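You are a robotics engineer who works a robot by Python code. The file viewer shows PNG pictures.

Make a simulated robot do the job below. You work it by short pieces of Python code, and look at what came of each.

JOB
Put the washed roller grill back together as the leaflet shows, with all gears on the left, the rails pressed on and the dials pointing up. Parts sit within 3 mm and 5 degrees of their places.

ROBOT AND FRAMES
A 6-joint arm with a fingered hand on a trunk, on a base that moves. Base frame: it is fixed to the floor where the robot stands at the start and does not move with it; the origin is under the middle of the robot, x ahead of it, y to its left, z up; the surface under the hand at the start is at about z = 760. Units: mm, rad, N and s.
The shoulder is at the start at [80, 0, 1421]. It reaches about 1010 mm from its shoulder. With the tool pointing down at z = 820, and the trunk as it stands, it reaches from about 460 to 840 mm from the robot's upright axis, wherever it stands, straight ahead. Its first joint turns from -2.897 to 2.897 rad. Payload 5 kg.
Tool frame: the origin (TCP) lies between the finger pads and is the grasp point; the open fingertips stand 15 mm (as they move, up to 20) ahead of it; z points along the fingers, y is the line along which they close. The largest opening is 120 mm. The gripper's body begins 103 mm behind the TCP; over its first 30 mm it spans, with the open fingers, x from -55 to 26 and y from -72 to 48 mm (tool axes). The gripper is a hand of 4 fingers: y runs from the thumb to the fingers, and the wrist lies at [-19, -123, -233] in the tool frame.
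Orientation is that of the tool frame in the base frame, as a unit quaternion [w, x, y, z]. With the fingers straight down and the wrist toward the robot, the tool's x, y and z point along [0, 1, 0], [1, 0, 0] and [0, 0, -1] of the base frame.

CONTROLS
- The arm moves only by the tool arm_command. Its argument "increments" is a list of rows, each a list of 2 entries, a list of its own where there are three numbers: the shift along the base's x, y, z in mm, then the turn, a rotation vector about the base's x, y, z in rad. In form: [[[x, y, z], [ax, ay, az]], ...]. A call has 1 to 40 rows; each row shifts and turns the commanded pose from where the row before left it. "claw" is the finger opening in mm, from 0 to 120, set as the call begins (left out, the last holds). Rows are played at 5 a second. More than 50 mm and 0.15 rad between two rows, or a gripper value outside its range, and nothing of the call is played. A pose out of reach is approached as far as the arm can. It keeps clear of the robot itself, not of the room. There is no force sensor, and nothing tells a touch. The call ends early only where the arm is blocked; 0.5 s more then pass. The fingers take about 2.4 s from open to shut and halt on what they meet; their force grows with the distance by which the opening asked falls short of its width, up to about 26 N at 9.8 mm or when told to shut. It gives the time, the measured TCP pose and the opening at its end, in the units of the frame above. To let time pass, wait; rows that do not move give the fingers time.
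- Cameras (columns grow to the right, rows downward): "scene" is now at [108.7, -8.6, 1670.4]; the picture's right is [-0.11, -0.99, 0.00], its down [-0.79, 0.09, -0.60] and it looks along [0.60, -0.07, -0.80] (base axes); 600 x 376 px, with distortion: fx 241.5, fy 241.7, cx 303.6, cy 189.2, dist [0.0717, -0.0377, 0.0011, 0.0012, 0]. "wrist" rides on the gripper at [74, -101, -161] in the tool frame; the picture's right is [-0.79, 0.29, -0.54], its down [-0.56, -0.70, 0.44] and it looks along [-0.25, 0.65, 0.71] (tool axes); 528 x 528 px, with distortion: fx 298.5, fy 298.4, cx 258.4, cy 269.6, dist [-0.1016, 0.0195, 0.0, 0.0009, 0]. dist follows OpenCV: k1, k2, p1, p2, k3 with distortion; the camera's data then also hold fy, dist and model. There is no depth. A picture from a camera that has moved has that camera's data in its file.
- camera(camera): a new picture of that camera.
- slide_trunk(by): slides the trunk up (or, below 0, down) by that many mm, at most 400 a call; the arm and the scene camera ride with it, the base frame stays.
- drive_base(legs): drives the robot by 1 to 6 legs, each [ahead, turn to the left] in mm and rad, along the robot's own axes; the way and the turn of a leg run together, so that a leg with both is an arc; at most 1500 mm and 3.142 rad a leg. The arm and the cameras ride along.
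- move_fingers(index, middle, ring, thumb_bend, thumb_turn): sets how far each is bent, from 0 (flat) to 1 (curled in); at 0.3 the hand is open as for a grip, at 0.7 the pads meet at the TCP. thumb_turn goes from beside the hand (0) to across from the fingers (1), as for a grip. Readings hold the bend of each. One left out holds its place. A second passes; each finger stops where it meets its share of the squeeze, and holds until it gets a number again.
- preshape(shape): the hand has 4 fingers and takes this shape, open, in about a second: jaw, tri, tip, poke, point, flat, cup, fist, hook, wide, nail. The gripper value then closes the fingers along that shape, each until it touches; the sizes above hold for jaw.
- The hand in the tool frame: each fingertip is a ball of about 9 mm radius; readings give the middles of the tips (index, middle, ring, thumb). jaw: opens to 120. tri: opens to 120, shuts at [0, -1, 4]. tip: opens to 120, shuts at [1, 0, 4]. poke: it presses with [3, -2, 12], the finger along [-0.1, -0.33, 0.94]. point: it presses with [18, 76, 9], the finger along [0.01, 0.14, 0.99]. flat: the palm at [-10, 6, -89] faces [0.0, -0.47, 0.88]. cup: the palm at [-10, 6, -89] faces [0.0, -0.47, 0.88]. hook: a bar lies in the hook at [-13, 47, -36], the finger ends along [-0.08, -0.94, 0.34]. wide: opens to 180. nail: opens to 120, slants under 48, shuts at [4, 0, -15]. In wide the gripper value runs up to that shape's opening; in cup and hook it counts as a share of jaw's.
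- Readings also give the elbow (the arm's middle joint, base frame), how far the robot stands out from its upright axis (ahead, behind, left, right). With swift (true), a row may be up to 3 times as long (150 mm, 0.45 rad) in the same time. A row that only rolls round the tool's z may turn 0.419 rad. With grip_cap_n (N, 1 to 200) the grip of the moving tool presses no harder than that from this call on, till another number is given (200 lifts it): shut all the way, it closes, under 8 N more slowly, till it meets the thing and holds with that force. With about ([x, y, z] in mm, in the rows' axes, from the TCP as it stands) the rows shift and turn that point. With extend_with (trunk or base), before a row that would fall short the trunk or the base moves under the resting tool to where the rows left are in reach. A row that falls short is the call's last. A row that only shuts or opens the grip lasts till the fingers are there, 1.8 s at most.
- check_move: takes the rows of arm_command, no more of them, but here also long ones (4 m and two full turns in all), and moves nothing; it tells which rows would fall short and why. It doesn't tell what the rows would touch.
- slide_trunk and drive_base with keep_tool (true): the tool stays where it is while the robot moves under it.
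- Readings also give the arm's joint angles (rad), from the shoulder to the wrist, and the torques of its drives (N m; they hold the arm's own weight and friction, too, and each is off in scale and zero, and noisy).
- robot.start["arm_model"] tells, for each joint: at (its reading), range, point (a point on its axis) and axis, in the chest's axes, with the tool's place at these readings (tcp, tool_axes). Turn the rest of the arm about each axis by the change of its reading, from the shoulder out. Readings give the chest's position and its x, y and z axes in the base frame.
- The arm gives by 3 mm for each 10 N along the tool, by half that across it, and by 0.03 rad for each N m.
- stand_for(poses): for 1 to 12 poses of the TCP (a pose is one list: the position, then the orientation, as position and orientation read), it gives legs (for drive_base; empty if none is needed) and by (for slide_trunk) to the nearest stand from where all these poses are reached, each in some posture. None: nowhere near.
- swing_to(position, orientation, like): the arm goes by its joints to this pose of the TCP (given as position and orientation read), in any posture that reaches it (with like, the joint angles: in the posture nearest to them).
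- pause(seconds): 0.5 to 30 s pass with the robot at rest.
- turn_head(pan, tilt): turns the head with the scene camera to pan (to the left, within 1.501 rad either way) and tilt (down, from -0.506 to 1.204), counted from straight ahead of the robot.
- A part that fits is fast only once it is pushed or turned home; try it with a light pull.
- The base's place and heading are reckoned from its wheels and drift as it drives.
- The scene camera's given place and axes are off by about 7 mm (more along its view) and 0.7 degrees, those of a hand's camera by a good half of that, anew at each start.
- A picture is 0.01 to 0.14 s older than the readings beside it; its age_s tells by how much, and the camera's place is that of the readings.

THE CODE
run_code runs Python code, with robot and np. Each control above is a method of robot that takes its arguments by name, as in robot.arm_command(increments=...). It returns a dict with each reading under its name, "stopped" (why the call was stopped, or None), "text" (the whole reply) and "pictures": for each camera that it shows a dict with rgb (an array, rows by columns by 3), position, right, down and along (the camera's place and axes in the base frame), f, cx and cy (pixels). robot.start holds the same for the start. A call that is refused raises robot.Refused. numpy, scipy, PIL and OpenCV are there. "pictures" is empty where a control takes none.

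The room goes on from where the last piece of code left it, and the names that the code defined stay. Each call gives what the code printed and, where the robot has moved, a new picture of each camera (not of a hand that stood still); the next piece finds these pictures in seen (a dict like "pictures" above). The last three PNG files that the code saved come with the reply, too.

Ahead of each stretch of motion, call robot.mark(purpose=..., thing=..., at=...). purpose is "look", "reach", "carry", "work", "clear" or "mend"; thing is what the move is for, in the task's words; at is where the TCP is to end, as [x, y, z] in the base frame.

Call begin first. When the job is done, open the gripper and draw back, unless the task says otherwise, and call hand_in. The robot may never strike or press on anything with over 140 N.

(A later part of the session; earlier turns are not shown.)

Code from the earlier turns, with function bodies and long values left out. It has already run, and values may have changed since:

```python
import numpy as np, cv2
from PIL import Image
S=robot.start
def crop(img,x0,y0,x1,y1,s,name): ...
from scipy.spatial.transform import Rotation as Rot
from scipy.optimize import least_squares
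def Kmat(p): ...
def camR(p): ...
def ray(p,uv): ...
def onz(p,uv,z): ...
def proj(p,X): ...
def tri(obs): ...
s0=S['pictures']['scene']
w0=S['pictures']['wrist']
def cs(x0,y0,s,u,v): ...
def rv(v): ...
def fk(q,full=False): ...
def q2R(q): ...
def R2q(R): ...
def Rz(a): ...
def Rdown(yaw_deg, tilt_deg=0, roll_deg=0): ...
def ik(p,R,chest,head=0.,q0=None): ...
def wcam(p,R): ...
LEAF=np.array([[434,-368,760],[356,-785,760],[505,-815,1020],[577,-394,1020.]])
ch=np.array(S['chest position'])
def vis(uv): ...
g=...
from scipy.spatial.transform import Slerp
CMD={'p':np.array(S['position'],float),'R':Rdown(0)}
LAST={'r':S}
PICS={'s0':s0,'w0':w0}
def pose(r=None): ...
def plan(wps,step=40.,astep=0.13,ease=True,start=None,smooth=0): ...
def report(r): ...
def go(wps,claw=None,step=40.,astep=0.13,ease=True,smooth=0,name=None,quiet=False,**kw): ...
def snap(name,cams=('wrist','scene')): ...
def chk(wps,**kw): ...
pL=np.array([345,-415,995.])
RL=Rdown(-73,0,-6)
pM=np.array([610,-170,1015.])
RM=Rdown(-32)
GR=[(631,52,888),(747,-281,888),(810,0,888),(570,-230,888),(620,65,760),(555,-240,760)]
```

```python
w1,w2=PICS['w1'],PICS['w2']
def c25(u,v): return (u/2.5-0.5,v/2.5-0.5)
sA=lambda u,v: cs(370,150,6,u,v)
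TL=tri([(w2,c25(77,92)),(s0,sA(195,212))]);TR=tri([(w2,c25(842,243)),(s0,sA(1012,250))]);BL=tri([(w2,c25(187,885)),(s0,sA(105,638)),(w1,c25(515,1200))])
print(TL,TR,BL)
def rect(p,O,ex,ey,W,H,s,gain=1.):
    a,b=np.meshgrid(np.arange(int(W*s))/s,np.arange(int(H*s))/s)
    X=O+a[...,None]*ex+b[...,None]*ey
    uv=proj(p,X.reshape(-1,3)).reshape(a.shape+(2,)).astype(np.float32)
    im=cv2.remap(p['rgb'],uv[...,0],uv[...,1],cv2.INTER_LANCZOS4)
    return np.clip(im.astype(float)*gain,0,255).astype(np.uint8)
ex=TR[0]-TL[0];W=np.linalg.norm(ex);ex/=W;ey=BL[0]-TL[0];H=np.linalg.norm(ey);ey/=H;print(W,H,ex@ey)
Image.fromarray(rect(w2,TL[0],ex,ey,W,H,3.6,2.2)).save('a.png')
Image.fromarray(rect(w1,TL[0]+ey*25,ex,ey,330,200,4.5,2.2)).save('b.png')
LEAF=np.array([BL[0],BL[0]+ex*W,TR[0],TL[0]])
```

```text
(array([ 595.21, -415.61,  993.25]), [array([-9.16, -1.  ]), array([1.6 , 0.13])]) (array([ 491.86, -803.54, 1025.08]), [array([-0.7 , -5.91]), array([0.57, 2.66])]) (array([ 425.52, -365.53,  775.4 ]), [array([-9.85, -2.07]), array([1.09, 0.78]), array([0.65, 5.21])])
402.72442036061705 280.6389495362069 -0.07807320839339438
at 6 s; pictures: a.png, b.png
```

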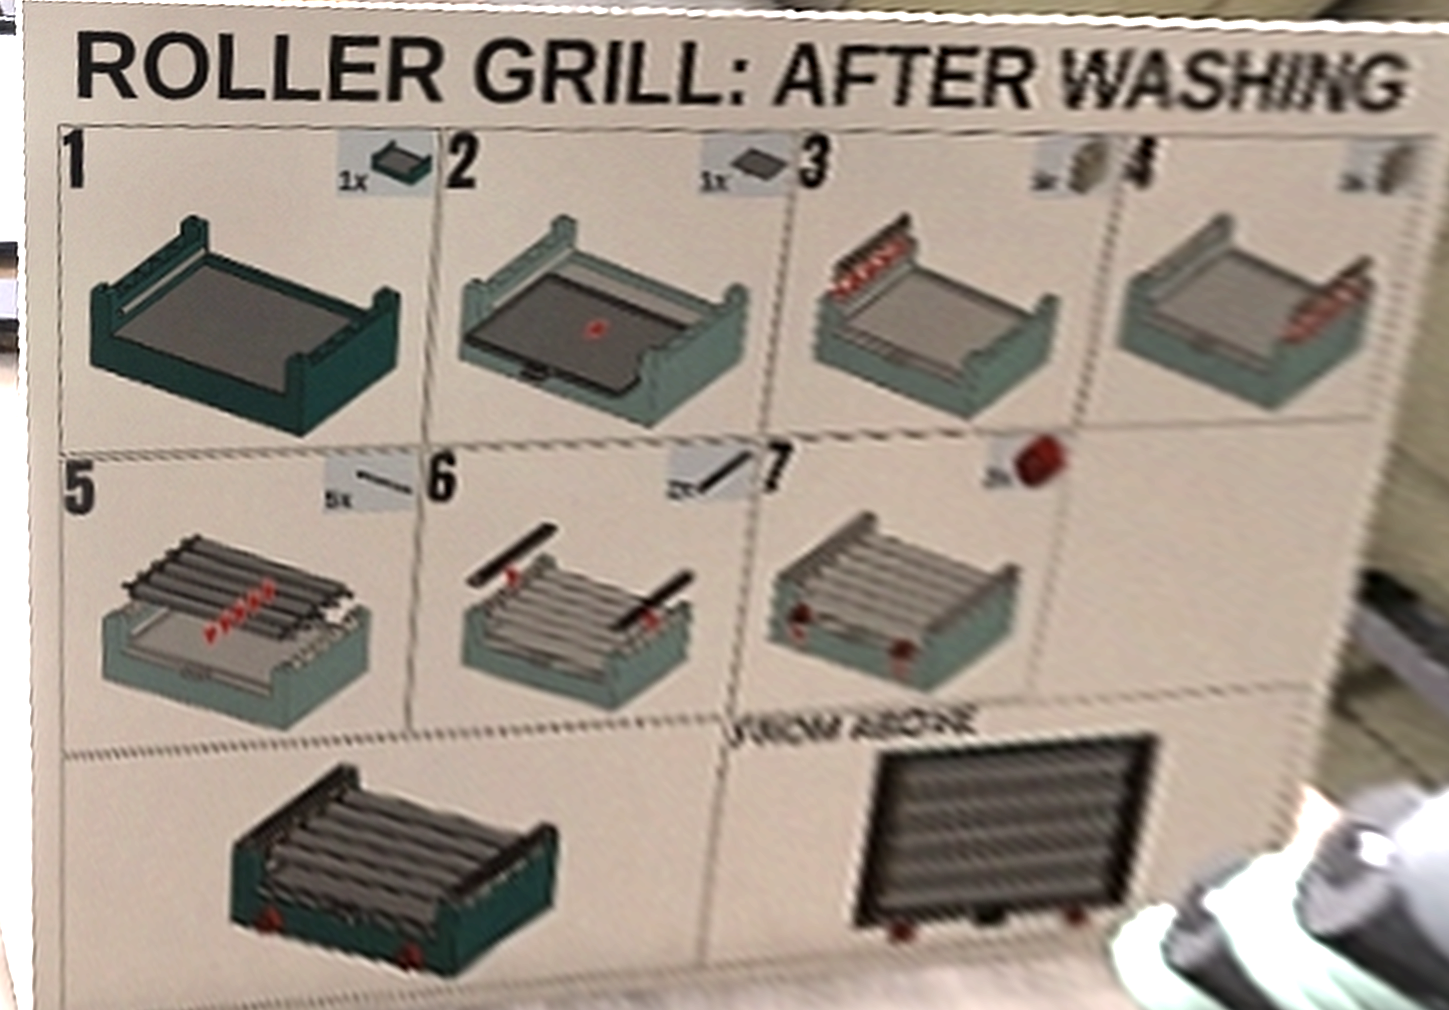

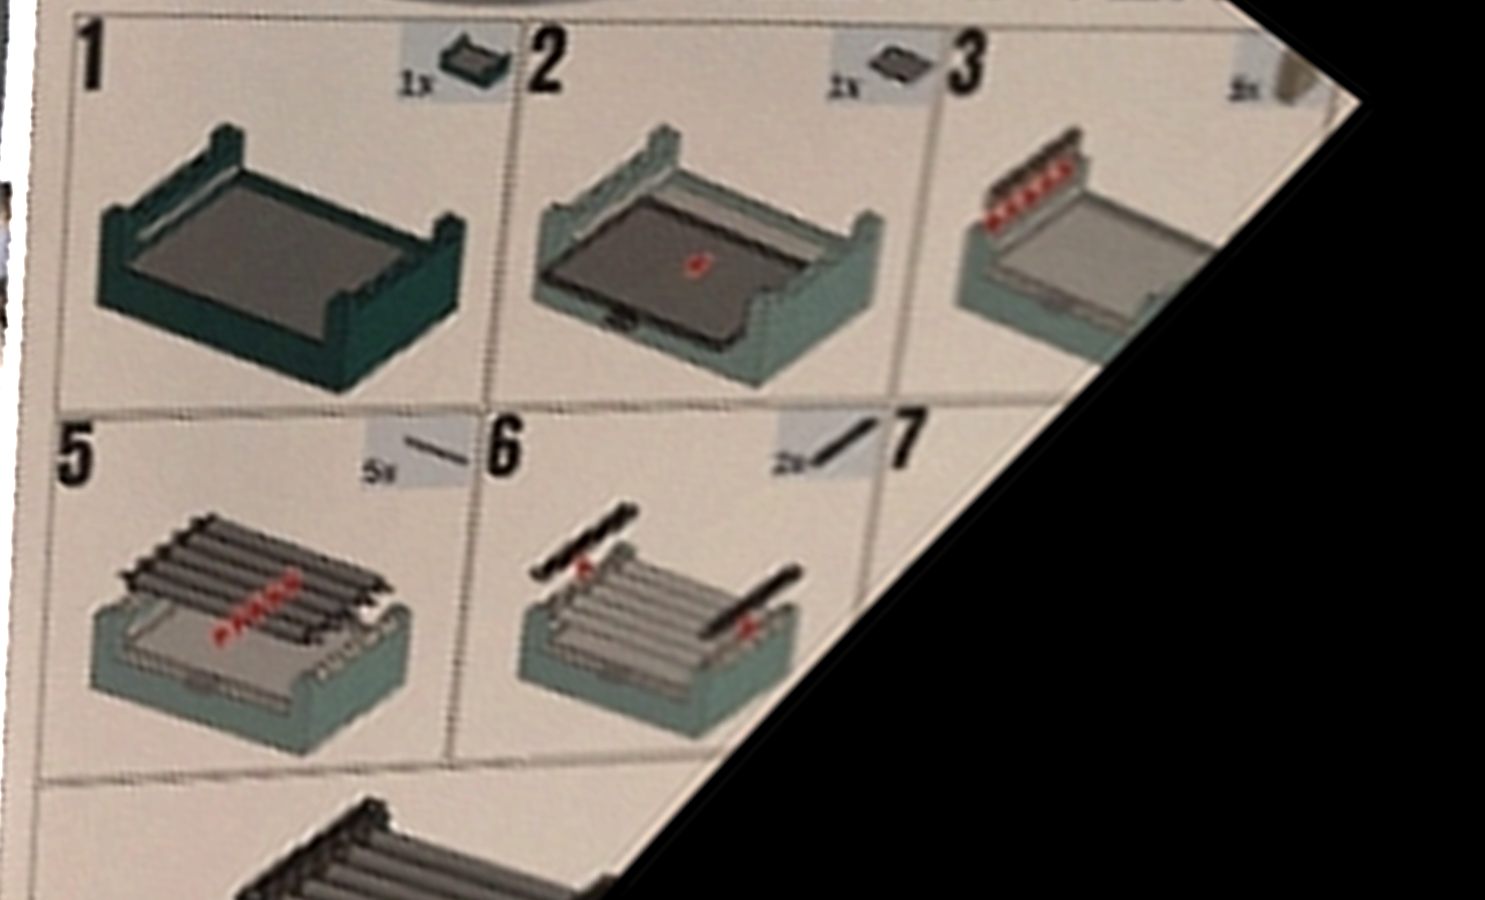

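```python
from PIL import ImageDraw
def zoom(p,x0,y0,x1,y1,s,name,gamma=1.0,lines=None,pts=None,tick=10,ret=False):
    img=p['rgb'] if isinstance(p,dict) else p
    M=np.array([[1/s,0,x0],[0,1/s,y0]],float)   # output (a,b) <-> source (x0+a/s,y0+b/s)
    im=cv2.warpAffine(img,M,(int((x1-x0)*s),int((y1-y0)*s)),flags=cv2.INTER_CUBIC|cv2.WARP_INVERSE_MAP)
    if gamma!=1: im=(255*(im/255.)**gamma).astype(np.uint8)
    im=np.ascontiguousarray(im)
    if lines is not None:
        for L in lines:
            col=(255,0,255)
            if isinstance(L,tuple): L,col=L
            L=np.array(L,float)
            X=np.vstack([np.linspace(L[i],L[i+1],8) for i in range(len(L)-1)])
            uv=(proj(p,X)-[x0,y0])*s
            if np.abs(uv).max()<1e5: cv2.polylines(im,[np.round(uv*16).astype(np.int32)],False,col,1,cv2.LINE_AA,4)
    if pts is not None:
        for uv in (proj(p,pts)-[x0,y0])*s:
            if np.abs(uv).max()<1e5: cv2.drawMarker(im,tuple(np.round(uv).astype(int).tolist()),(255,255,0),cv2.MARKER_CROSS,9,1)
    if ret: return im
    Image.fromarray(im).save(name)
zoom(w1,0,80,170,200,8,'a.png',0.7)
zoom(w1,130,220,300,365,8,'b.png',0.7)
zoom(w0,165,425,275,528,10,'c.png',0.7)
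```

```text
at 6 s; pictures: a.png, b.png, c.png
```

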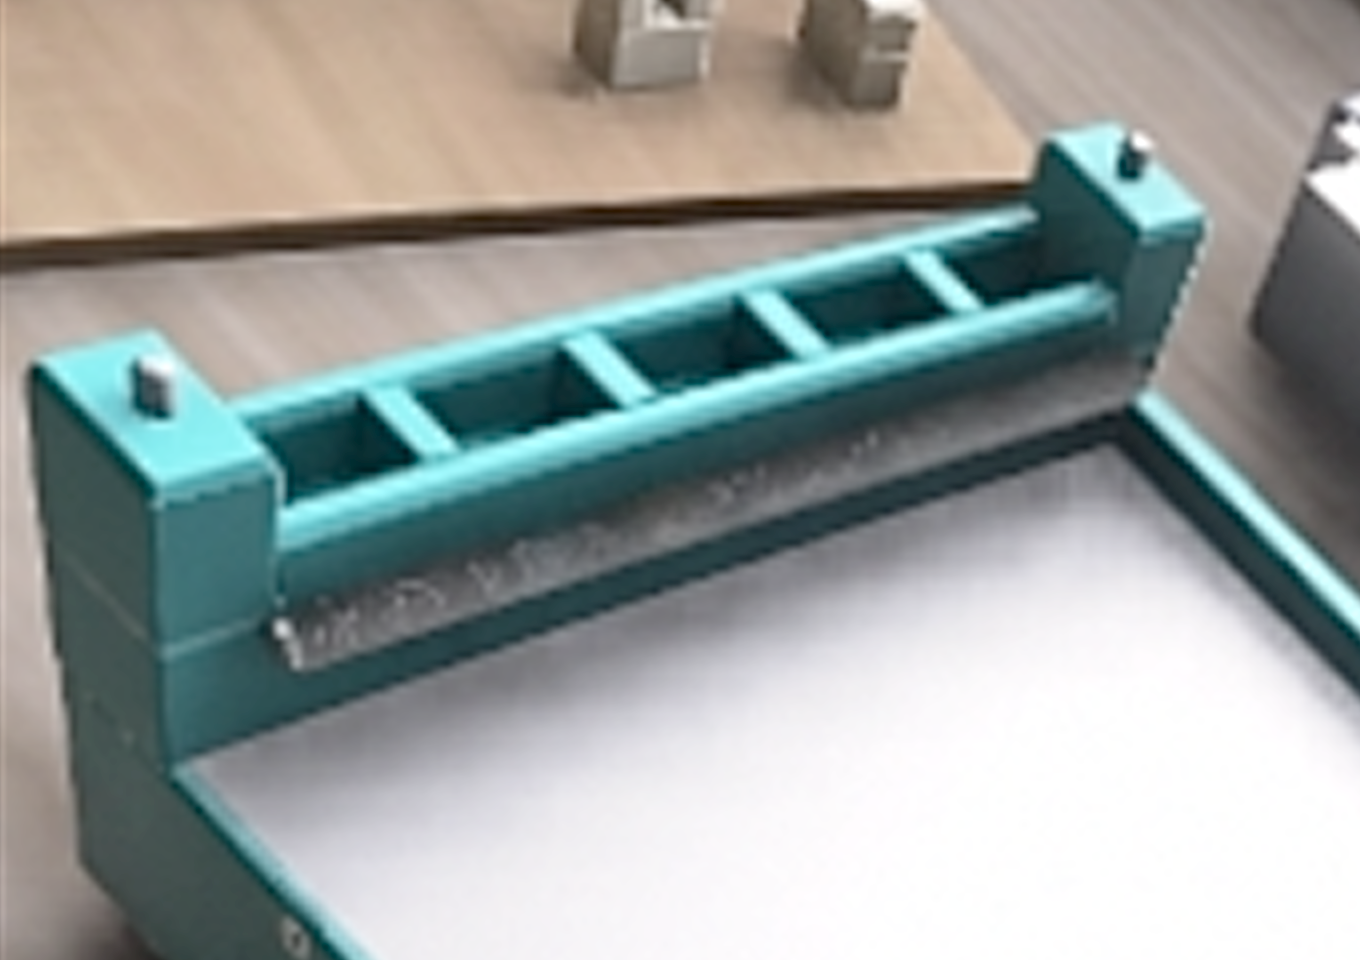

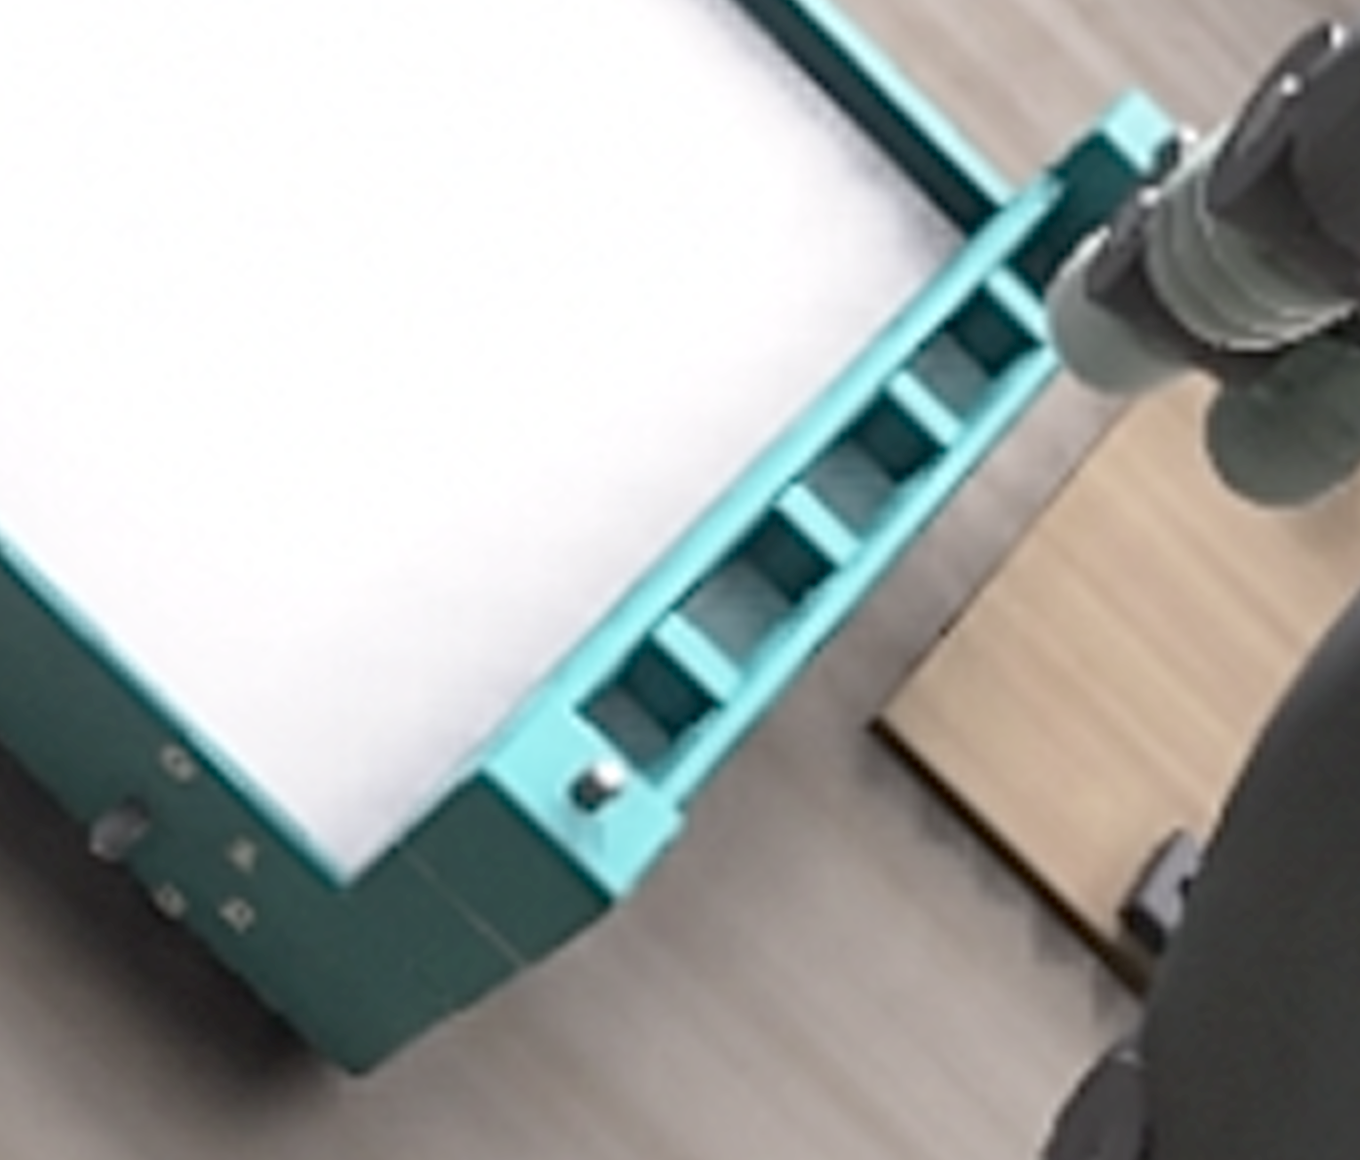

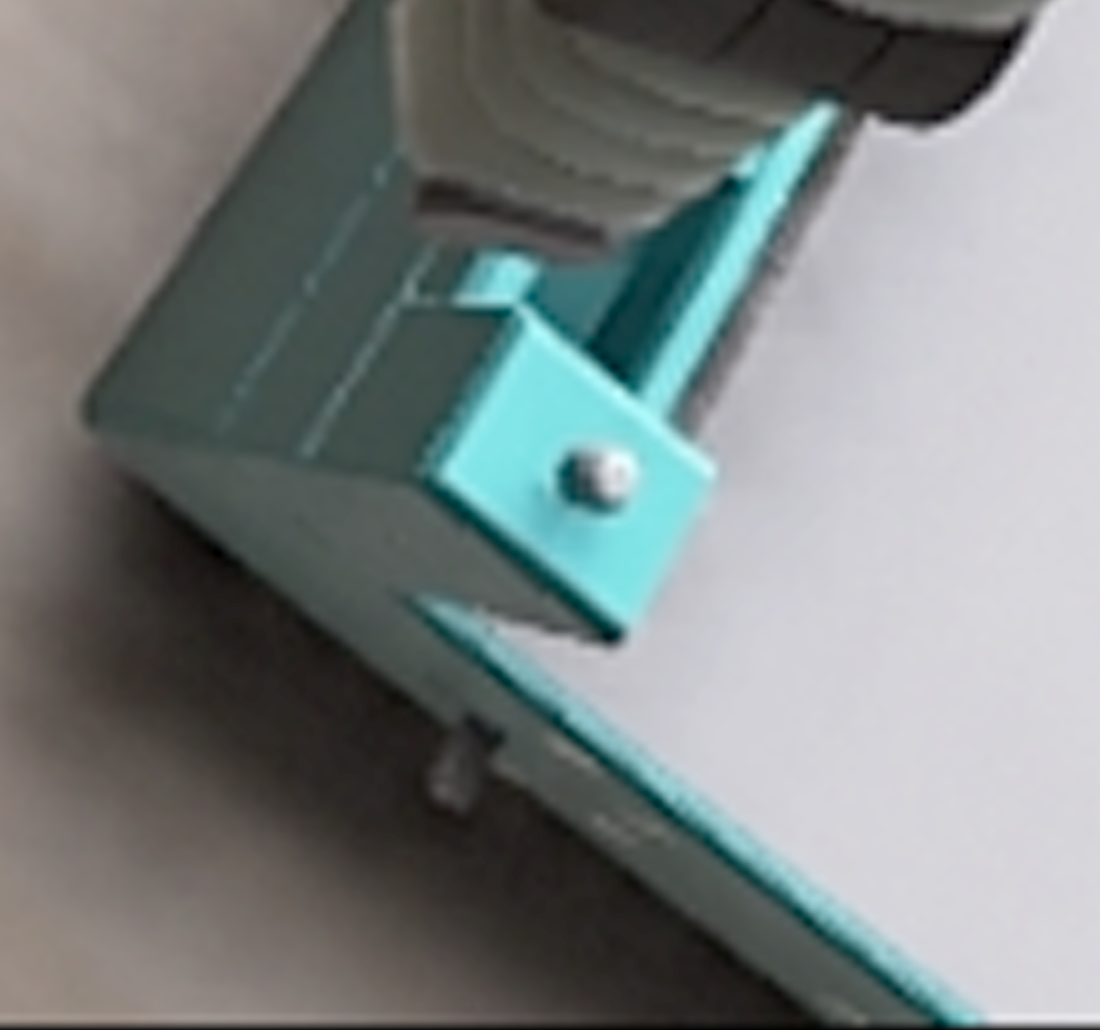

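```python
zoom(w0,370,370,528,528,8,'a.png',0.8)
zoom(s0,260,160,370,240,12,'b.png',0.8)
zoom(PICS['s1'],340,140,480,220,10,'c.png',0.8)
```

```text
at 6 s; pictures: a.png, b.png, c.png
```

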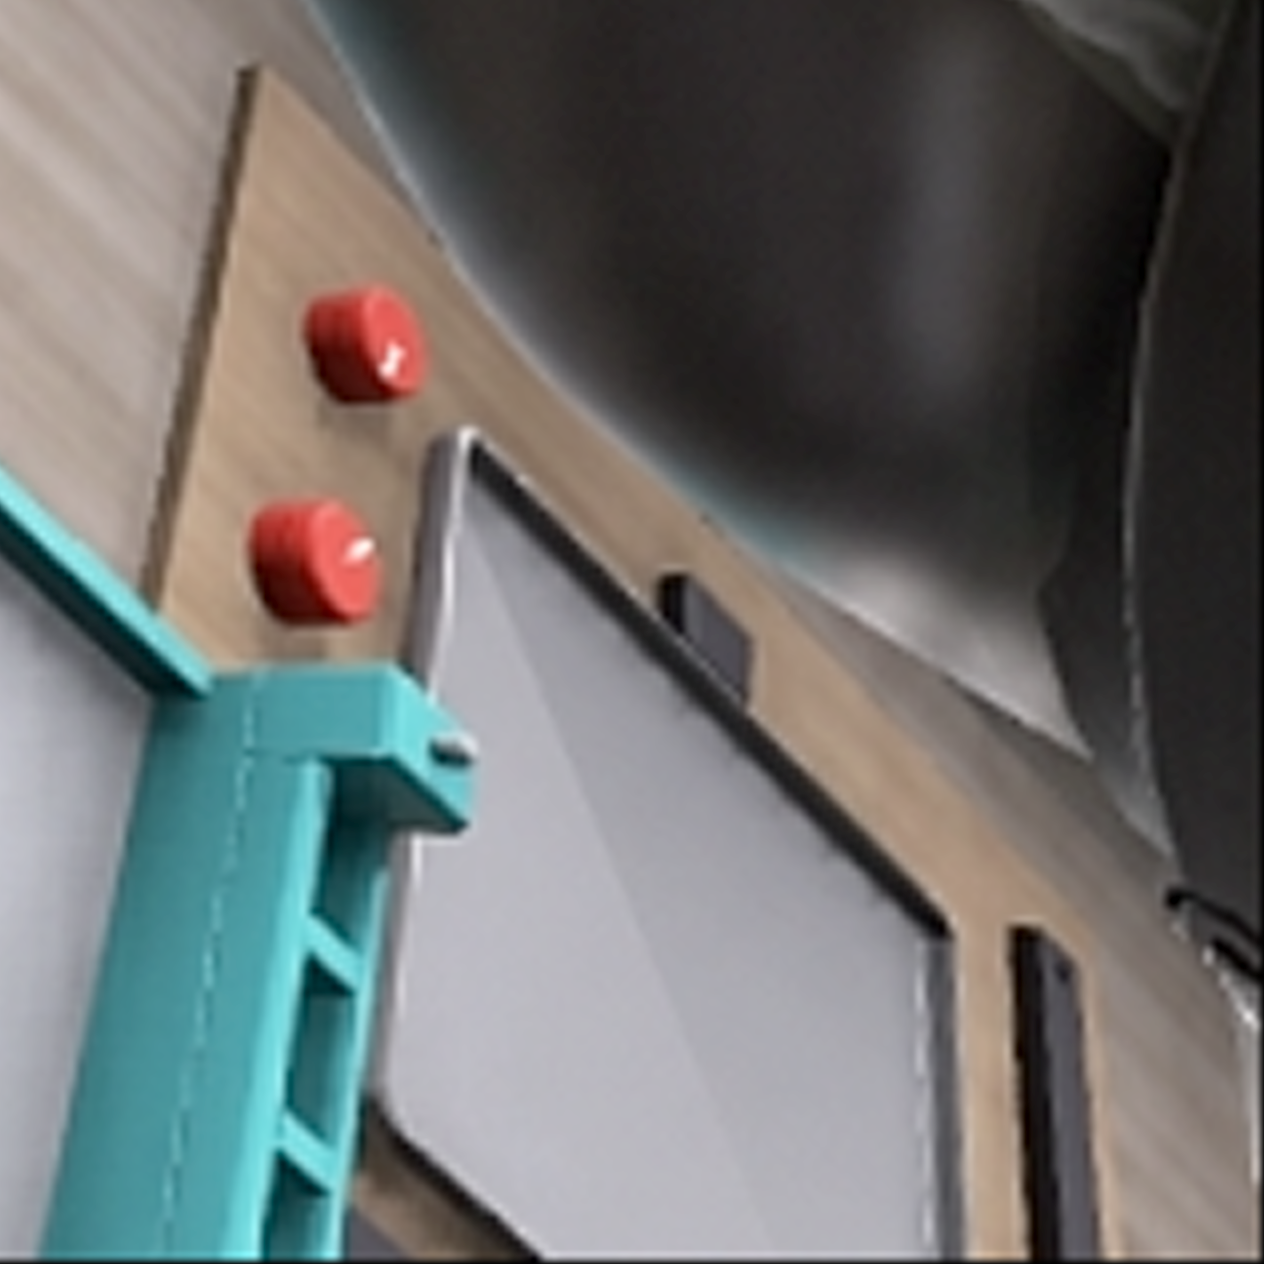

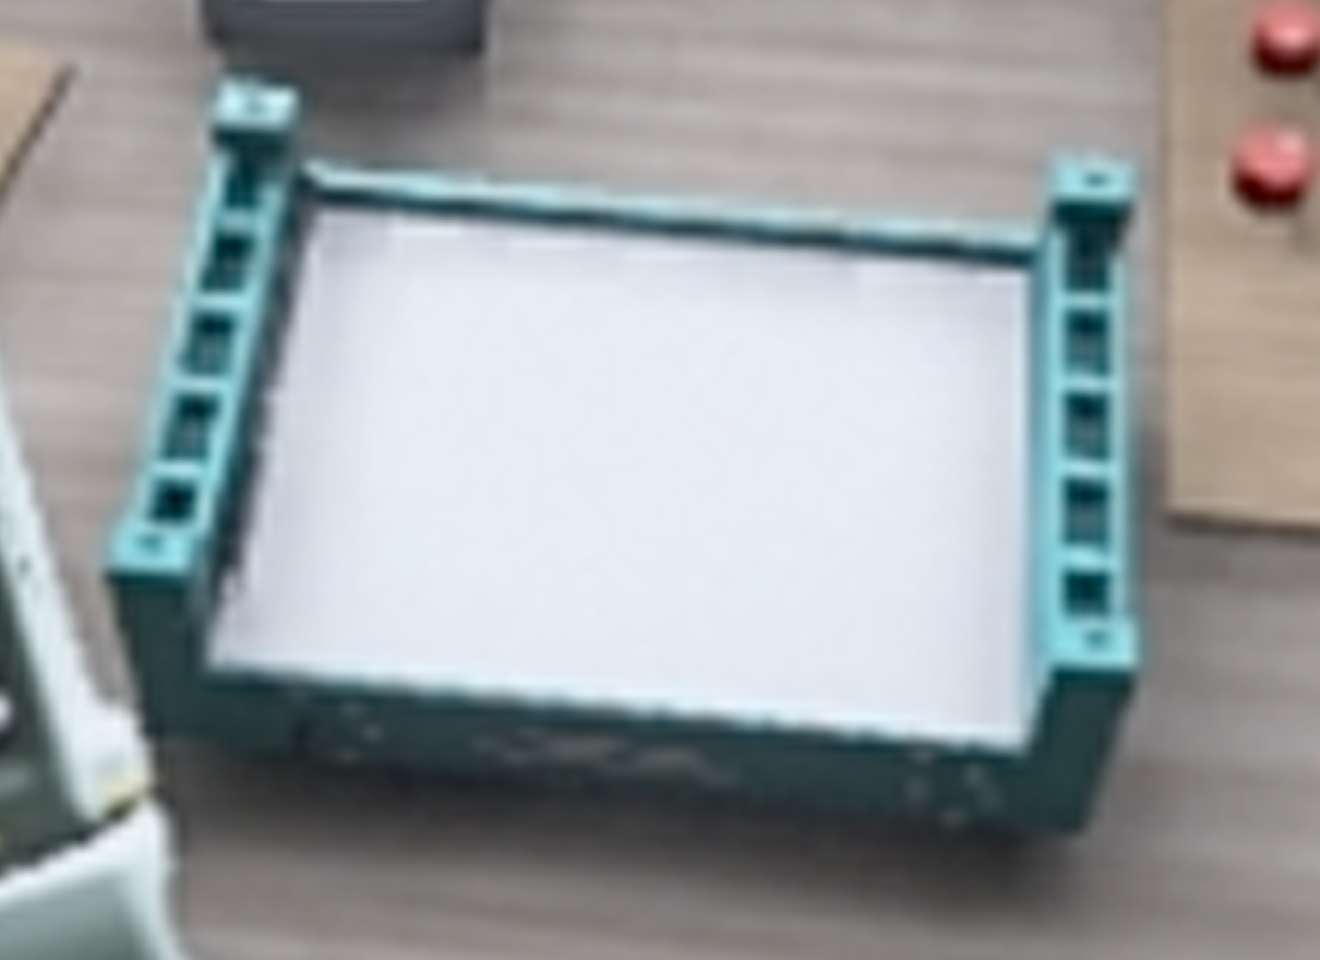

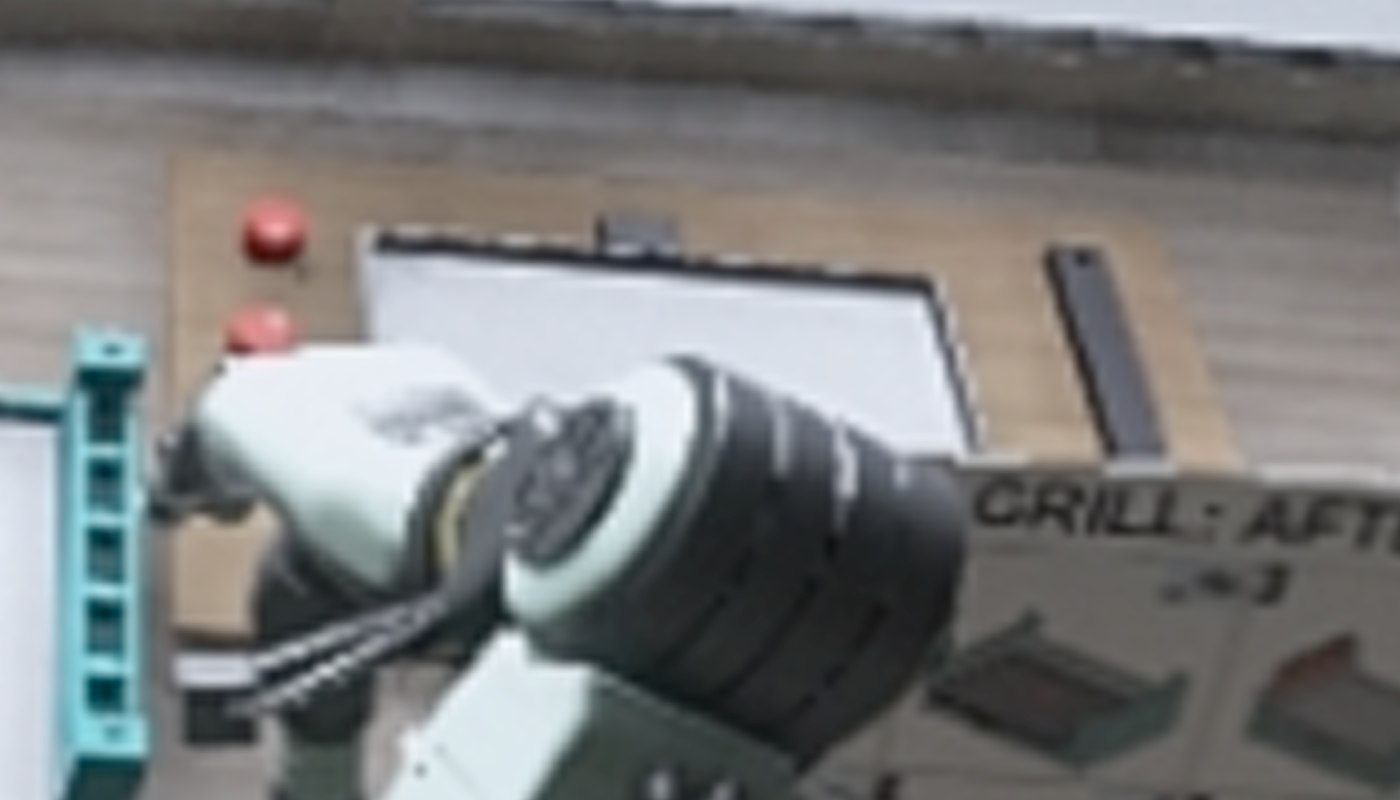

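```python
def Z(x0,y0,s): return lambda u,v:(x0+u/s,y0+v/s)
def corr(p,d):
    R=camR(p); o=dict(p); o['position']=np.array(p['position'])+R@d[:3]; M=R@rv(d[3:6]); o['right'],o['down'],o['along']=M.T; return o
G=dict(gx=690.,gy=-114.,yaw=-0.25,z0=765.,A=110.,Bo=165.,Bi=135.,PL=20.,zp=878.,zpin=886.,zd=815.,zw=855.,pitch=36.,pa=29.,pb=18.)
def gpt(G,a,b,z):
    c,s=np.cos(G['yaw']),np.sin(G['yaw']); return np.array([G['gx']+c*a-s*b,G['gy']+s*a+c*b,z])
def post(sa,sb,fo,oi): # sa -1 front, sb +1 left; fo: 'e' end face or 'm' toward middle; oi 'o'/'i'
    return lambda G:gpt(G,sa*(G['A']-(0 if fo=='e' else G['PL'])),sb*(G['Bo'] if oi=='o' else G['Bi']),G['zp'])
def pin(sa,sb): return lambda G:gpt(G,sa*(G['A']-G['PL']/2),sb*(G['Bo']+G['Bi'])/2,G['zpin'])
def deck(sb): return lambda G:gpt(G,-G['A'],sb*G['Bi'],G['zd'])
def bot(sb): return lambda G:gpt(G,-G['A'],sb*G['Bo'],G['z0'])
def div(sb,k,oi): return lambda G:gpt(G,(k-3)*G['pitch']+G['pa']/2,sb*((G['Bo']+G['Bi'])/2+(1 if oi=='o' else -1)*G['pb']/2),G['zw'])
OBS=[]
def ob(pic,z,lst,sig=0.5):
    for f,uv in lst: OBS.append((pic,f,np.array(z(*uv)),sig))
ob('w1',Z(0,80,8),[(post(-1,1,'e','o'),(30,366)),(post(-1,1,'m','o'),(148,328)),(post(-1,1,'m','i'),(274,454)),(post(-1,1,'e','i'),(158,494)),(pin(-1,1),(155,370)),
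 (post(1,1,'m','o'),(1048,138)),(post(1,1,'e','o'),(1118,120)),(post(1,1,'e','i'),(1207,215)),(post(1,1,'m','i'),(1140,239)),(pin(1,1),(1138,143)),(deck(1),(170,772)),(bot(1),(80,862)),
 (div(1,1,'o'),(368,398)),(div(1,1,'i'),(420,462)),(div(1,2,'o'),(560,342)),(div(1,2,'i'),(622,408)),(div(1,3,'o'),(742,295)),(div(1,3,'i'),(803,360)),(div(1,4,'o'),(905,255)),(div(1,4,'i'),(955,310))])
ob('w1',Z(130,220,8),[(post(-1,-1,'e','i'),(482,766)),(post(-1,-1,'e','o'),(620,902)),(post(-1,-1,'m','o'),(688,820)),(pin(-1,-1),(607,775)),(deck(-1),(342,888)),(bot(-1),(358,1078)),(post(1,-1,'m','i'),(1100,130)),(post(1,-1,'e','i'),(1138,88)),
 (div(-1,1,'i'),(650,633)),(div(-1,1,'o'),(722,703)),(div(-1,2,'i'),(778,500)),(div(-1,2,'o'),(835,565)),(div(-1,3,'i'),(886,388)),(div(-1,3,'o'),(946,448)),(div(-1,4,'i'),(985,283)),(div(-1,4,'o'),(1043,343))])
ob('w0',Z(165,425,10),[(post(-1,1,'e','o'),(423,475)),(post(-1,1,'m','o'),(518,301)),(post(-1,1,'m','i'),(720,465)),(post(-1,1,'e','i'),(622,640)),(pin(-1,1),(605,475)),(deck(1),(405,598)),(bot(1),(85,425))])
ob('w0',Z(370,370,8),[(post(1,-1,'e','i'),(395,665)),(post(1,-1,'m','i'),(385,757)),(post(1,-1,'m','o'),(468,832)),(pin(1,-1),(465,748)),(div(-1,4,'i'),(302,950)),(div(-1,4,'o'),(352,993)),(div(-1,3,'i'),(278,1150)),(div(-1,3,'o'),(330,1193)),
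  ('matR_BL',(258,66)),('tray_BL',(468,426)),('tray_BR',(953,918)),('dialA',(392,341)),('dialB',(346,562)),('rail2_holeB',(1062,970))])
ob('s0',Z(260,160,12),[(post(-1,1,'e','o'),(106,565)),(post(-1,1,'e','i'),(192,575)),(post(1,1,'e','o'),(220,82)),(post(1,1,'e','i'),(298,88)),(post(1,1,'m','i'),(290,130)),(post(1,1,'m','o'),(212,125)),
  (post(1,-1,'e','i'),(1055,155)),(post(1,-1,'e','o'),(1132,160)),(post(1,-1,'m','o'),(1134,203)),(post(1,-1,'m','i'),(1053,198)),(post(-1,-1,'e','o'),(1140,672)),(post(-1,-1,'e','i'),(1052,665)),(deck(1),(205,665)),(deck(-1),(1028,755)),(bot(-1),(1080,835)),('matR_FL',(1168,512)),('matL_BR',(72,66))])
ob('s0',Z(340,140,10),[('matR_BL',(168,150)),('tray_BL',(362,230)),('tray_BR',(937,275)),('dialA',(275,222)),('dialB',(262,330)),('rail2_holeB',(1082,258))])
ob('w1',Z(130,220,8),[('matR_FL',(872,716)),('rail1_holeL',(1188,885))])
ob('s0',lambda u,v:cs(340,145,9,u,v),[('rail1_holeL',(322,497))])
ob('w0',lambda u,v:cs(0,80,4,u,v),[('matL_FR',(188,1320)),('matL_BR',(968,776))],0.7)
ob('s0',lambda u,v:cs(130,115,5,u,v),[('matL_FR',(512,558))],0.7)
ob('s0',sA,[('lfTL',(195,212)),('lfTR',(1012,250)),('lfBL',(105,638))],0.7)
ob('w2',c25,[('lfTL',(77,92)),('lfTR',(842,243)),('lfBL',(187,885))],0.7)
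ob('w1',c25,[('lfBL',(515,1200))],0.7)
FP={}
def bundle(OBS,verbose=True):
    global G
    names=sorted({o[1] for o in OBS if isinstance(o[1],str)}); pics=sorted({o[0] for o in OBS}); gk=list(G)
    for n in names:
        if n not in FP: FP[n]=tri([(PICS[o[0]],o[2]) for o in OBS if isinstance(o[1],str) and o[1]==n])[0]
    x0=np.r_[[G[k] for k in gk],np.zeros(12),np.zeros(6*len(pics)),np.concatenate([FP[n] for n in names])]
    ng=len(gk)
    def unpack(x):
        g=dict(zip(gk,x[:ng])); dw=x[ng:ng+6]; ds=x[ng+6:ng+12]; dp=x[ng+12:ng+12+6*len(pics)].reshape(-1,6); fp=dict(zip(names,x[ng+12+6*len(pics):].reshape(-1,3))); return g,dw,ds,dp,fp
    by={k:[o for o in OBS if o[0]==k] for k in pics}
    def f(x,raw=False):
        g,dw,ds,dp,fp=unpack(x); r=[];rw={}
        for i,k in enumerate(pics):
            c=corr(PICS[k],(dw if k[0]=='w' else ds)+dp[i])
            X=np.array([fp[o[1]] if isinstance(o[1],str) else o[1](g) for o in by[k]])
            e=proj(c,X)-np.array([o[2] for o in by[k]]); rw[k]=e
            r.append((e/np.array([o[3] for o in by[k]])[:,None]).ravel())
        if raw: return rw
        r+= [dw/np.r_[[2.5]*3,[0.005]*3],ds/np.r_[[5,5,8],[0.009]*3],(dp/np.r_[[0.6]*3,[0.002]*3]).ravel()]
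        return np.concatenate(r)
    s=least_squares(f,x0,x_scale='jac',loss='soft_l1',f_scale=2)
    g,dw,ds,dp,fp=unpack(s.x); G=g; FP.update(fp); CAL['w']=dw; CAL['s']=ds
    for i,k in enumerate(pics): DP[k]=dp[i]
    sd=np.sqrt(np.diag(np.linalg.inv(s.jac.T@s.jac)))
    if verbose:
        print({k:round(float(v),3) for k,v in g.items()}); print('sd',sd[:ng]); print('dw',dw[:3],np.degrees(dw[3:]),'sd',sd[ng:ng+3],np.degrees(sd[ng+3:ng+6])); print('ds',ds[:3],np.degrees(ds[3:]))
        for k,e in f(s.x,True).items(): print(k,'rms',np.sqrt((e**2).mean()).round(2),'max',np.abs(e).max().round(2),np.abs(e).max(1).argmax(),'dp',DP[k][:3],np.degrees(DP[k][3:]))
        for n in names: print(n,FP[n])
CAL={};DP={}
def C(k): return corr(PICS[k],CAL[k[0]]+DP.get(k,0))
bundle(OBS)
```

```text
{'gx': 685.927, 'gy': -120.024, 'yaw': -0.238, 'z0': 761.905, 'A': 104.51, 'Bo': 164.688, 'Bi': 137.338, 'PL': 18.253, 'zp': 871.218, 'zpin': 878.639, 'zd': 813.647, 'zw': 855.407, 'pitch': 36.075, 'pa': 29.041, 'pb': 15.361}
sd [1.92 1.92 0.   3.92 0.42 0.5  0.44 0.31 3.63 3.64 3.78 3.67 0.23 0.63 0.36]
dw [-3.13  0.06 -6.05] [-0.15 -0.27  0.38] sd [2.36 1.87 2.64] [0.13 0.13 0.15]
ds [0.97 3.53 5.29] [-0.35  0.28  0.51]
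s0 rms 0.18 max 0.54 16 dp [0.01 0.05 0.03] [-0.02  0.01  0.02]
w0 rms 0.43 max 1.4 5 dp [-0.07 -0.04 -0.16] [ 0.08 -0.02  0.09]
w1 rms 0.35 max 1.06 1 dp [0.08 0.18 0.  ] [-0.14  0.03 -0.07]
w2 rms 0.16 max 0.31 2 dp [-0.17 -0.14 -0.06] [ 0.02 -0.05  0.03]
dialA [ 888.97 -420.9   778.24]
dialB [ 819.84 -394.74  780.43]
lfBL [ 424.09 -369.57  749.24]
lfTL [ 554.32 -386.21 1030.98]
lfTR [ 487.64 -807.82 1018.33]
matL_BR [960.7   81.75 746.88]
matL_FR [620.14 229.98 762.53]
matR_BL [ 963.77 -389.98  756.77]
matR_FL [ 693.25 -327.95  725.02]
rail1_holeL [ 677.94 -400.48  760.4 ]
rail2_holeB [ 825.4  -802.13  768.35]
tray_BL [ 880.97 -463.2   774.24]
tray_BR [ 821.69 -728.2   769.9 ]
at 6 s; pictures: none, as the robot has not moved
```

```python
c=C('s0')
print('tray',onz(c,[Z(340,140,10)(362,230),Z(340,140,10)(937,275),cs(340,145,9,350,442)],774))
print('tab',onz(c,[Z(340,140,10)(598,214),Z(340,140,10)(675,218)],772))
print('tab w0',onz(C('w0'),[Z(370,370,8)(688,572),Z(370,370,8)(752,640)],772))
print('tray w0',onz(C('w0'),[Z(370,370,8)(468,426),Z(370,370,8)(953,918),Z(370,370,8)(392,1108)],774))
for z in (150,250,350): print(z,onz(C('w2'),[c25(0,1300),c25(105,1240),c25(245,1250),c25(330,1320)],z)[:,:2].round().tolist(),onz(C('w1'),[c25(0,1230),c25(35,1300)],z)[:,:2].round().tolist())
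print('edge',onz(c,[(115,233),(531,280),(176,135)],757),onz(C('w1'),[c25(0,795),c25(565,1320)],757),onz(C('w2'),[c25(0,1035),c25(620,710)],757))
print('legs',onz(c,[(90+255/2.6,200+215/2.6),(90+898/2.6,200+300/2.6)],0))
zoom(PICS['s2'],100,200,560,330,3,'a.png',0.5)
zoom(w2,0,300,300,528,4,'b.png',0.5)
zoom(w2,0,10,80,240,6,'c.png',0.8)
```

```text
tray [[ 881.63 -463.46  774.  ]
 [ 818.55 -724.96  774.  ]
 [ 699.76 -418.13  774.  ]]
tab [[ 879.17 -582.01  772.  ]
 [ 871.82 -618.02  772.  ]]
tab w0 [[ 879.38 -581.93  772.  ]
 [ 870.31 -616.53  772.  ]]
tray w0 [[ 881.05 -463.5   774.  ]
 [ 819.45 -718.98  774.  ]
 [ 701.55 -421.76  774.  ]]
150 [[260.0, -136.0], [228.0, -216.0], [112.0, -288.0], [-14.0, -294.0]] [[254.0, -142.0], [217.0, -206.0]]
250 [[274.0, -151.0], [246.0, -223.0], [141.0, -288.0], [28.0, -293.0]] [[268.0, -146.0], [235.0, -203.0]]
350 [[289.0, -166.0], [263.0, -230.0], [170.0, -288.0], [70.0, -292.0]] [[282.0, -150.0], [252.0, -201.0]]
edge [[ 652.16  692.13  757.  ]
 [ 282.4  -841.85  757.  ]
 [1231.43  564.    757.  ]] [[ 476.1   -51.55  757.  ]
 [ 383.29 -414.09  757.  ]] [[ 422.18 -280.32  757.  ]
 [ 334.72 -648.81  757.  ]]
legs [[ 669.46  689.83    0.  ]
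 [ 296.6  -832.2     0.  ]]
at 6 s; pictures: a.png, b.png, c.png
```

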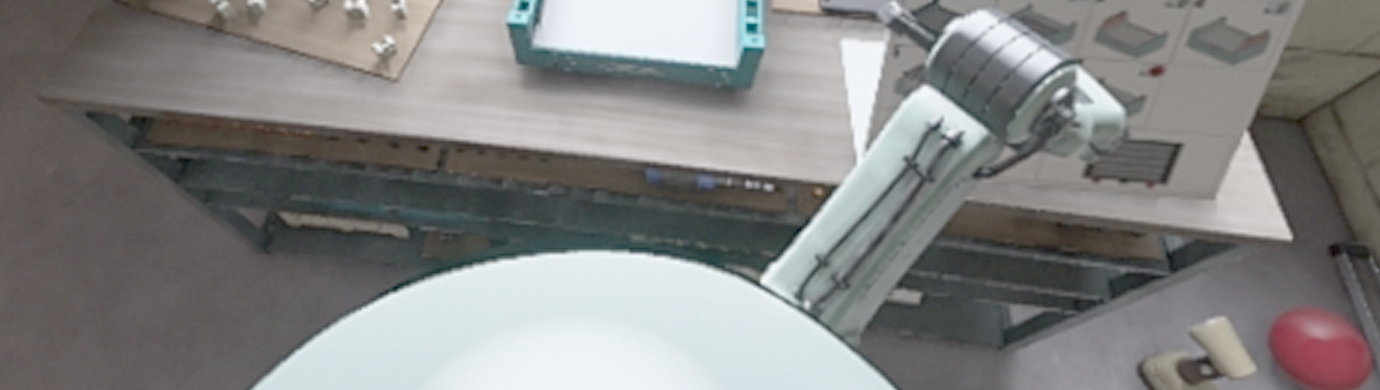

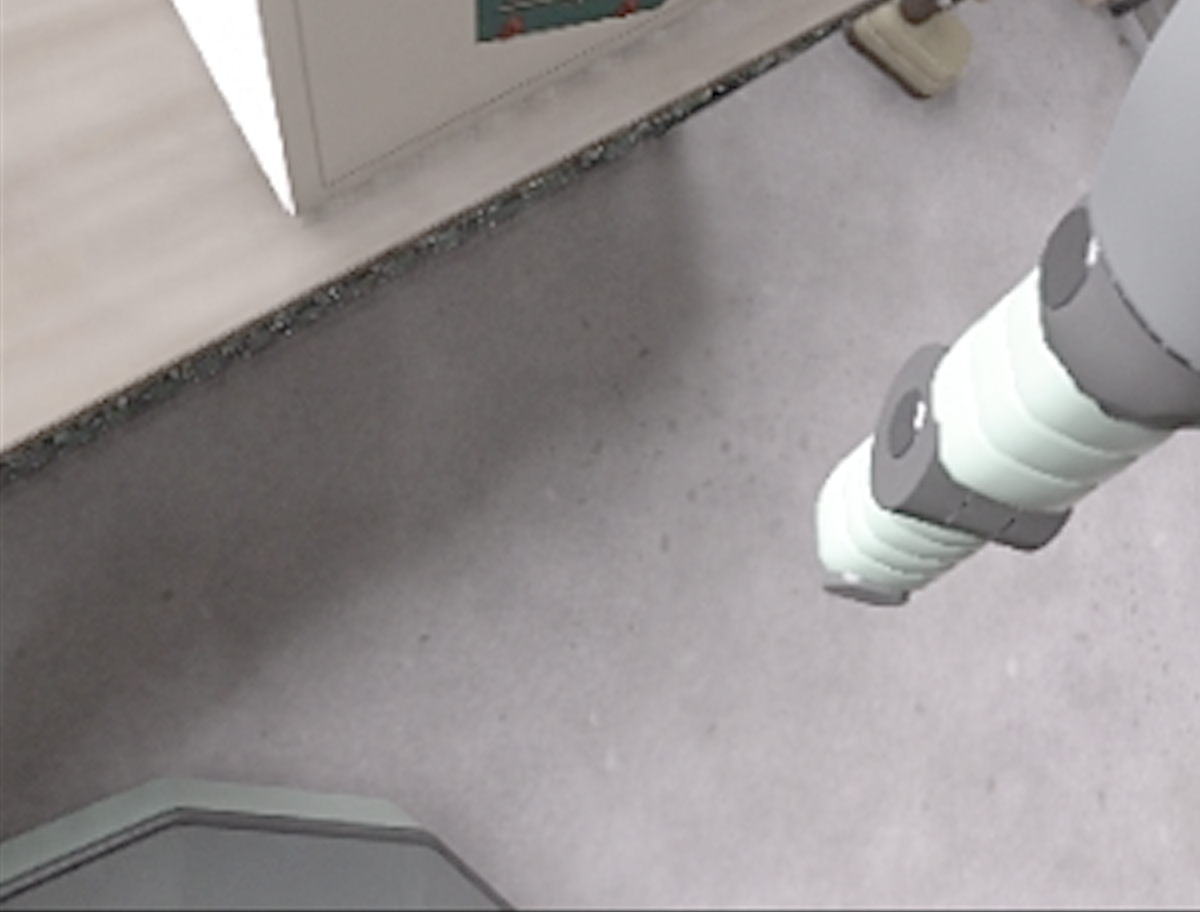

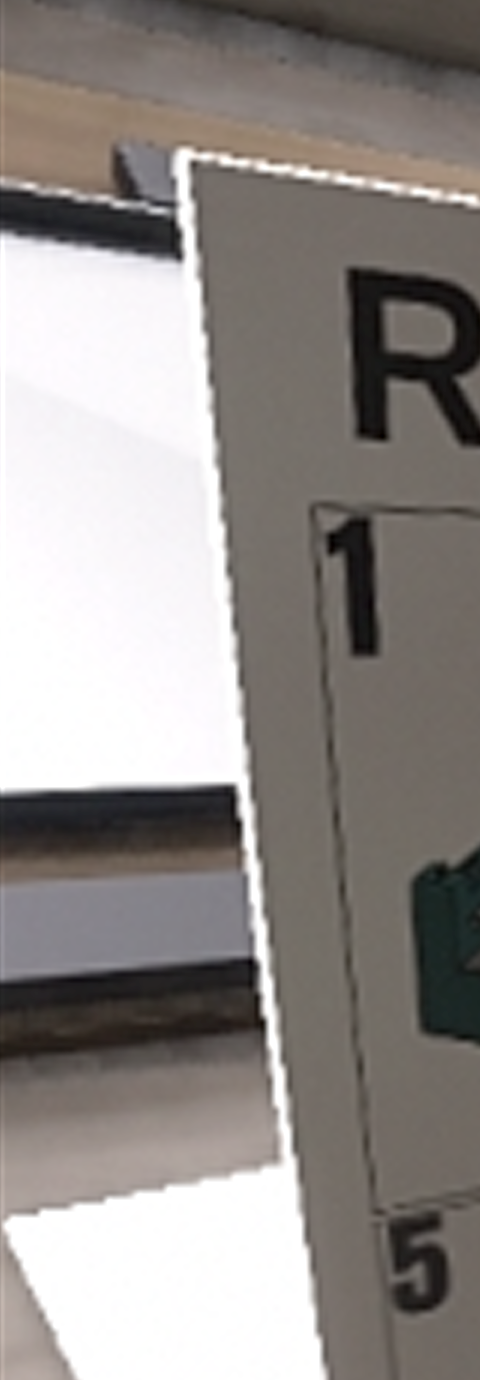

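```python
TY=-0.2375; TYd=np.degrees(TY)
def W(n,v,z): return Rz(TY)@np.array([n,v,z],float)
def T(p): return np.array(p,float)@Rz(TY)
def RT(yaw,tilt=0,roll=0): return Rdown(yaw+TYd,tilt,roll)
print(onz(C('w2'),[c25(3,535)],757),T(onz(C('w2'),[c25(3,535)],757)))
LF=np.array([[424,-368,757],[348,-790,757],[482,-812,1028],[557,-388,1030.]])
LG=np.array([LF[0]*(1-a)*(1-b)+LF[1]*a*(1-b)+LF[2]*a*b+LF[3]*(1-a)*b for a in np.linspace(0,1,36) for b in np.linspace(0,1,25)])
def segd(P,a,b):
    d=b-a; t=np.clip((P-a)@d/max(d@d,1e-9),0,1); return np.linalg.norm(P-a-t[:,None]*d,axis=1).min()
def clear(p,R,pts,P=None):
    P=LG if P is None else P; p=np.array(p); t=lambda x:p+R@np.array(x,float)
    return np.array([segd(P,pts[1],pts[3])-60,segd(P,pts[3],pts[4])-58,segd(P,pts[4],pts[5])-48,segd(P,pts[5],pts[6])-58,segd(P,pts[6],t([-15,-15,-95]))-52,segd(P,t([74,-101,-161]),t([20,-85,-175]))-35])
def chest_of(n,v,z): return W(n,v,z)
def test(p,R,stand,z,q0=None):
    n,v,h=stand; q,e,pts=ik(p,R,W(n,v,z),np.radians(h)+TY,q0); return q,e,clear(p,R,pts),pts
for stand in [(125,-150,-30),(125,-250,-30),(125,-300,-20),(155,-250,-5),(155,-350,0)]:
  for tilt in (0,10):
    for z in (1450,1400,1375,1350,1325,1300,1250):
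        q,e,cl,pts=test(W(978,-378,772),RT(0,tilt),stand,z)
        if e<0.5 and q[3]>0.3: print(stand,tilt,z,q,cl.round()); break
```

```text
[[ 611.79 -404.75  757.  ]] [[ 689.84 -249.45  757.  ]]
(125, -150, -30) 0 1250 [-0.22  0.95  0.    0.63  0.22 -0.96 -0.37] [ 40. -53. -39. 156. 215. 224.]
(125, -150, -30) 10 1325 [-0.2   0.84  0.    0.53  0.41 -0.62 -0.56] [ 79. -27. -45. 123. 193. 208.]
(125, -250, -30) 0 1325 [-0.36  0.89  0.    0.52  0.14 -0.77 -0.23] [ 69. -41. -35. 156. 215. 224.]
(125, -250, -30) 10 1375 [-0.35  0.8   0.    0.47  0.28 -0.47 -0.37] [ 98. -13. -41. 123. 193. 208.]
(125, -300, -20) 0 1350 [-0.24  0.86  0.    0.49  0.1  -0.71 -0.16] [ 77. -31. -25. 156. 215. 224.]
(125, -300, -20) 10 1400 [-0.24  0.82  0.    0.35  0.24 -0.36 -0.3 ] [109.  -4. -24. 123. 193. 208.]
(155, -250, -5) 0 1400 [ 0.14  0.85  0.    0.36  0.24 -0.59 -0.38] [ 93.  -1.   6. 156. 215. 224.]
(155, -250, -5) 10 1400 [ 0.15  0.65  0.    0.67  0.34 -0.54 -0.46] [ 90. -19. -44. 123. 193. 208.]
(155, -350, 0) 0 1400 [ 0.08  0.73  0.    0.6   0.07 -0.69 -0.12] [ 81. -26. -21. 156. 215. 224.]
(155, -350, 0) 10 1450 [ 0.08  0.73  0.    0.35  0.22 -0.27 -0.27] [118.   7.  -9. 123. 193. 208.]
at 6 s; pictures: none, as the robot has not moved
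```

```python
def armpts(rd):
    q=np.array(rd['joint angles']); Rc=np.array(rd['chest axes']).T
    p,R,pts=fk(q,True); return pts@Rc.T+np.array(rd['chest position']),Rc@p+np.array(rd['chest position']),Rc@R
def ring(c,ax,r):
    ax=np.array(ax,float);ax/=np.linalg.norm(ax);u=np.cross(ax,[0.3,0.5,0.81]);u/=np.linalg.norm(u);v=np.cross(ax,u)
    return [c+r*(np.cos(t)*u+np.sin(t)*v) for t in np.linspace(0,2*np.pi,25)]
for k,rd,box,nm in [('s2',PICS['s2']['rd'],(330,180,500,330,7),'a.png'),('s1',PICS['s1']['rd'],(290,150,480,320,6),'b.png')]:
    pts,p,R=armpts(rd); c=C(k); print(p,rd['position'])
    L=[[pts[1],pts[3],pts[4],pts[5],pts[6],p]]
    for i,r in ((3,55),(4,45),(5,50),(6,45)): L.append((ring(pts[i],pts[i]-c['position'],r),(255,255,0)))
    m=(pts[4]+pts[5])/2; L.append((ring(m,m-c['position'],40),(0,255,0)))
    zoom(c,*box,nm,0.7,lines=L)
```

```text
[ 345.72 -413.74  995.4 ] [345.5, -413.6, 994.2]
[ 501.19 -254.83 1011.06] [501.2, -255.3, 1009.8]
at 6 s; pictures: a.png, b.png
```

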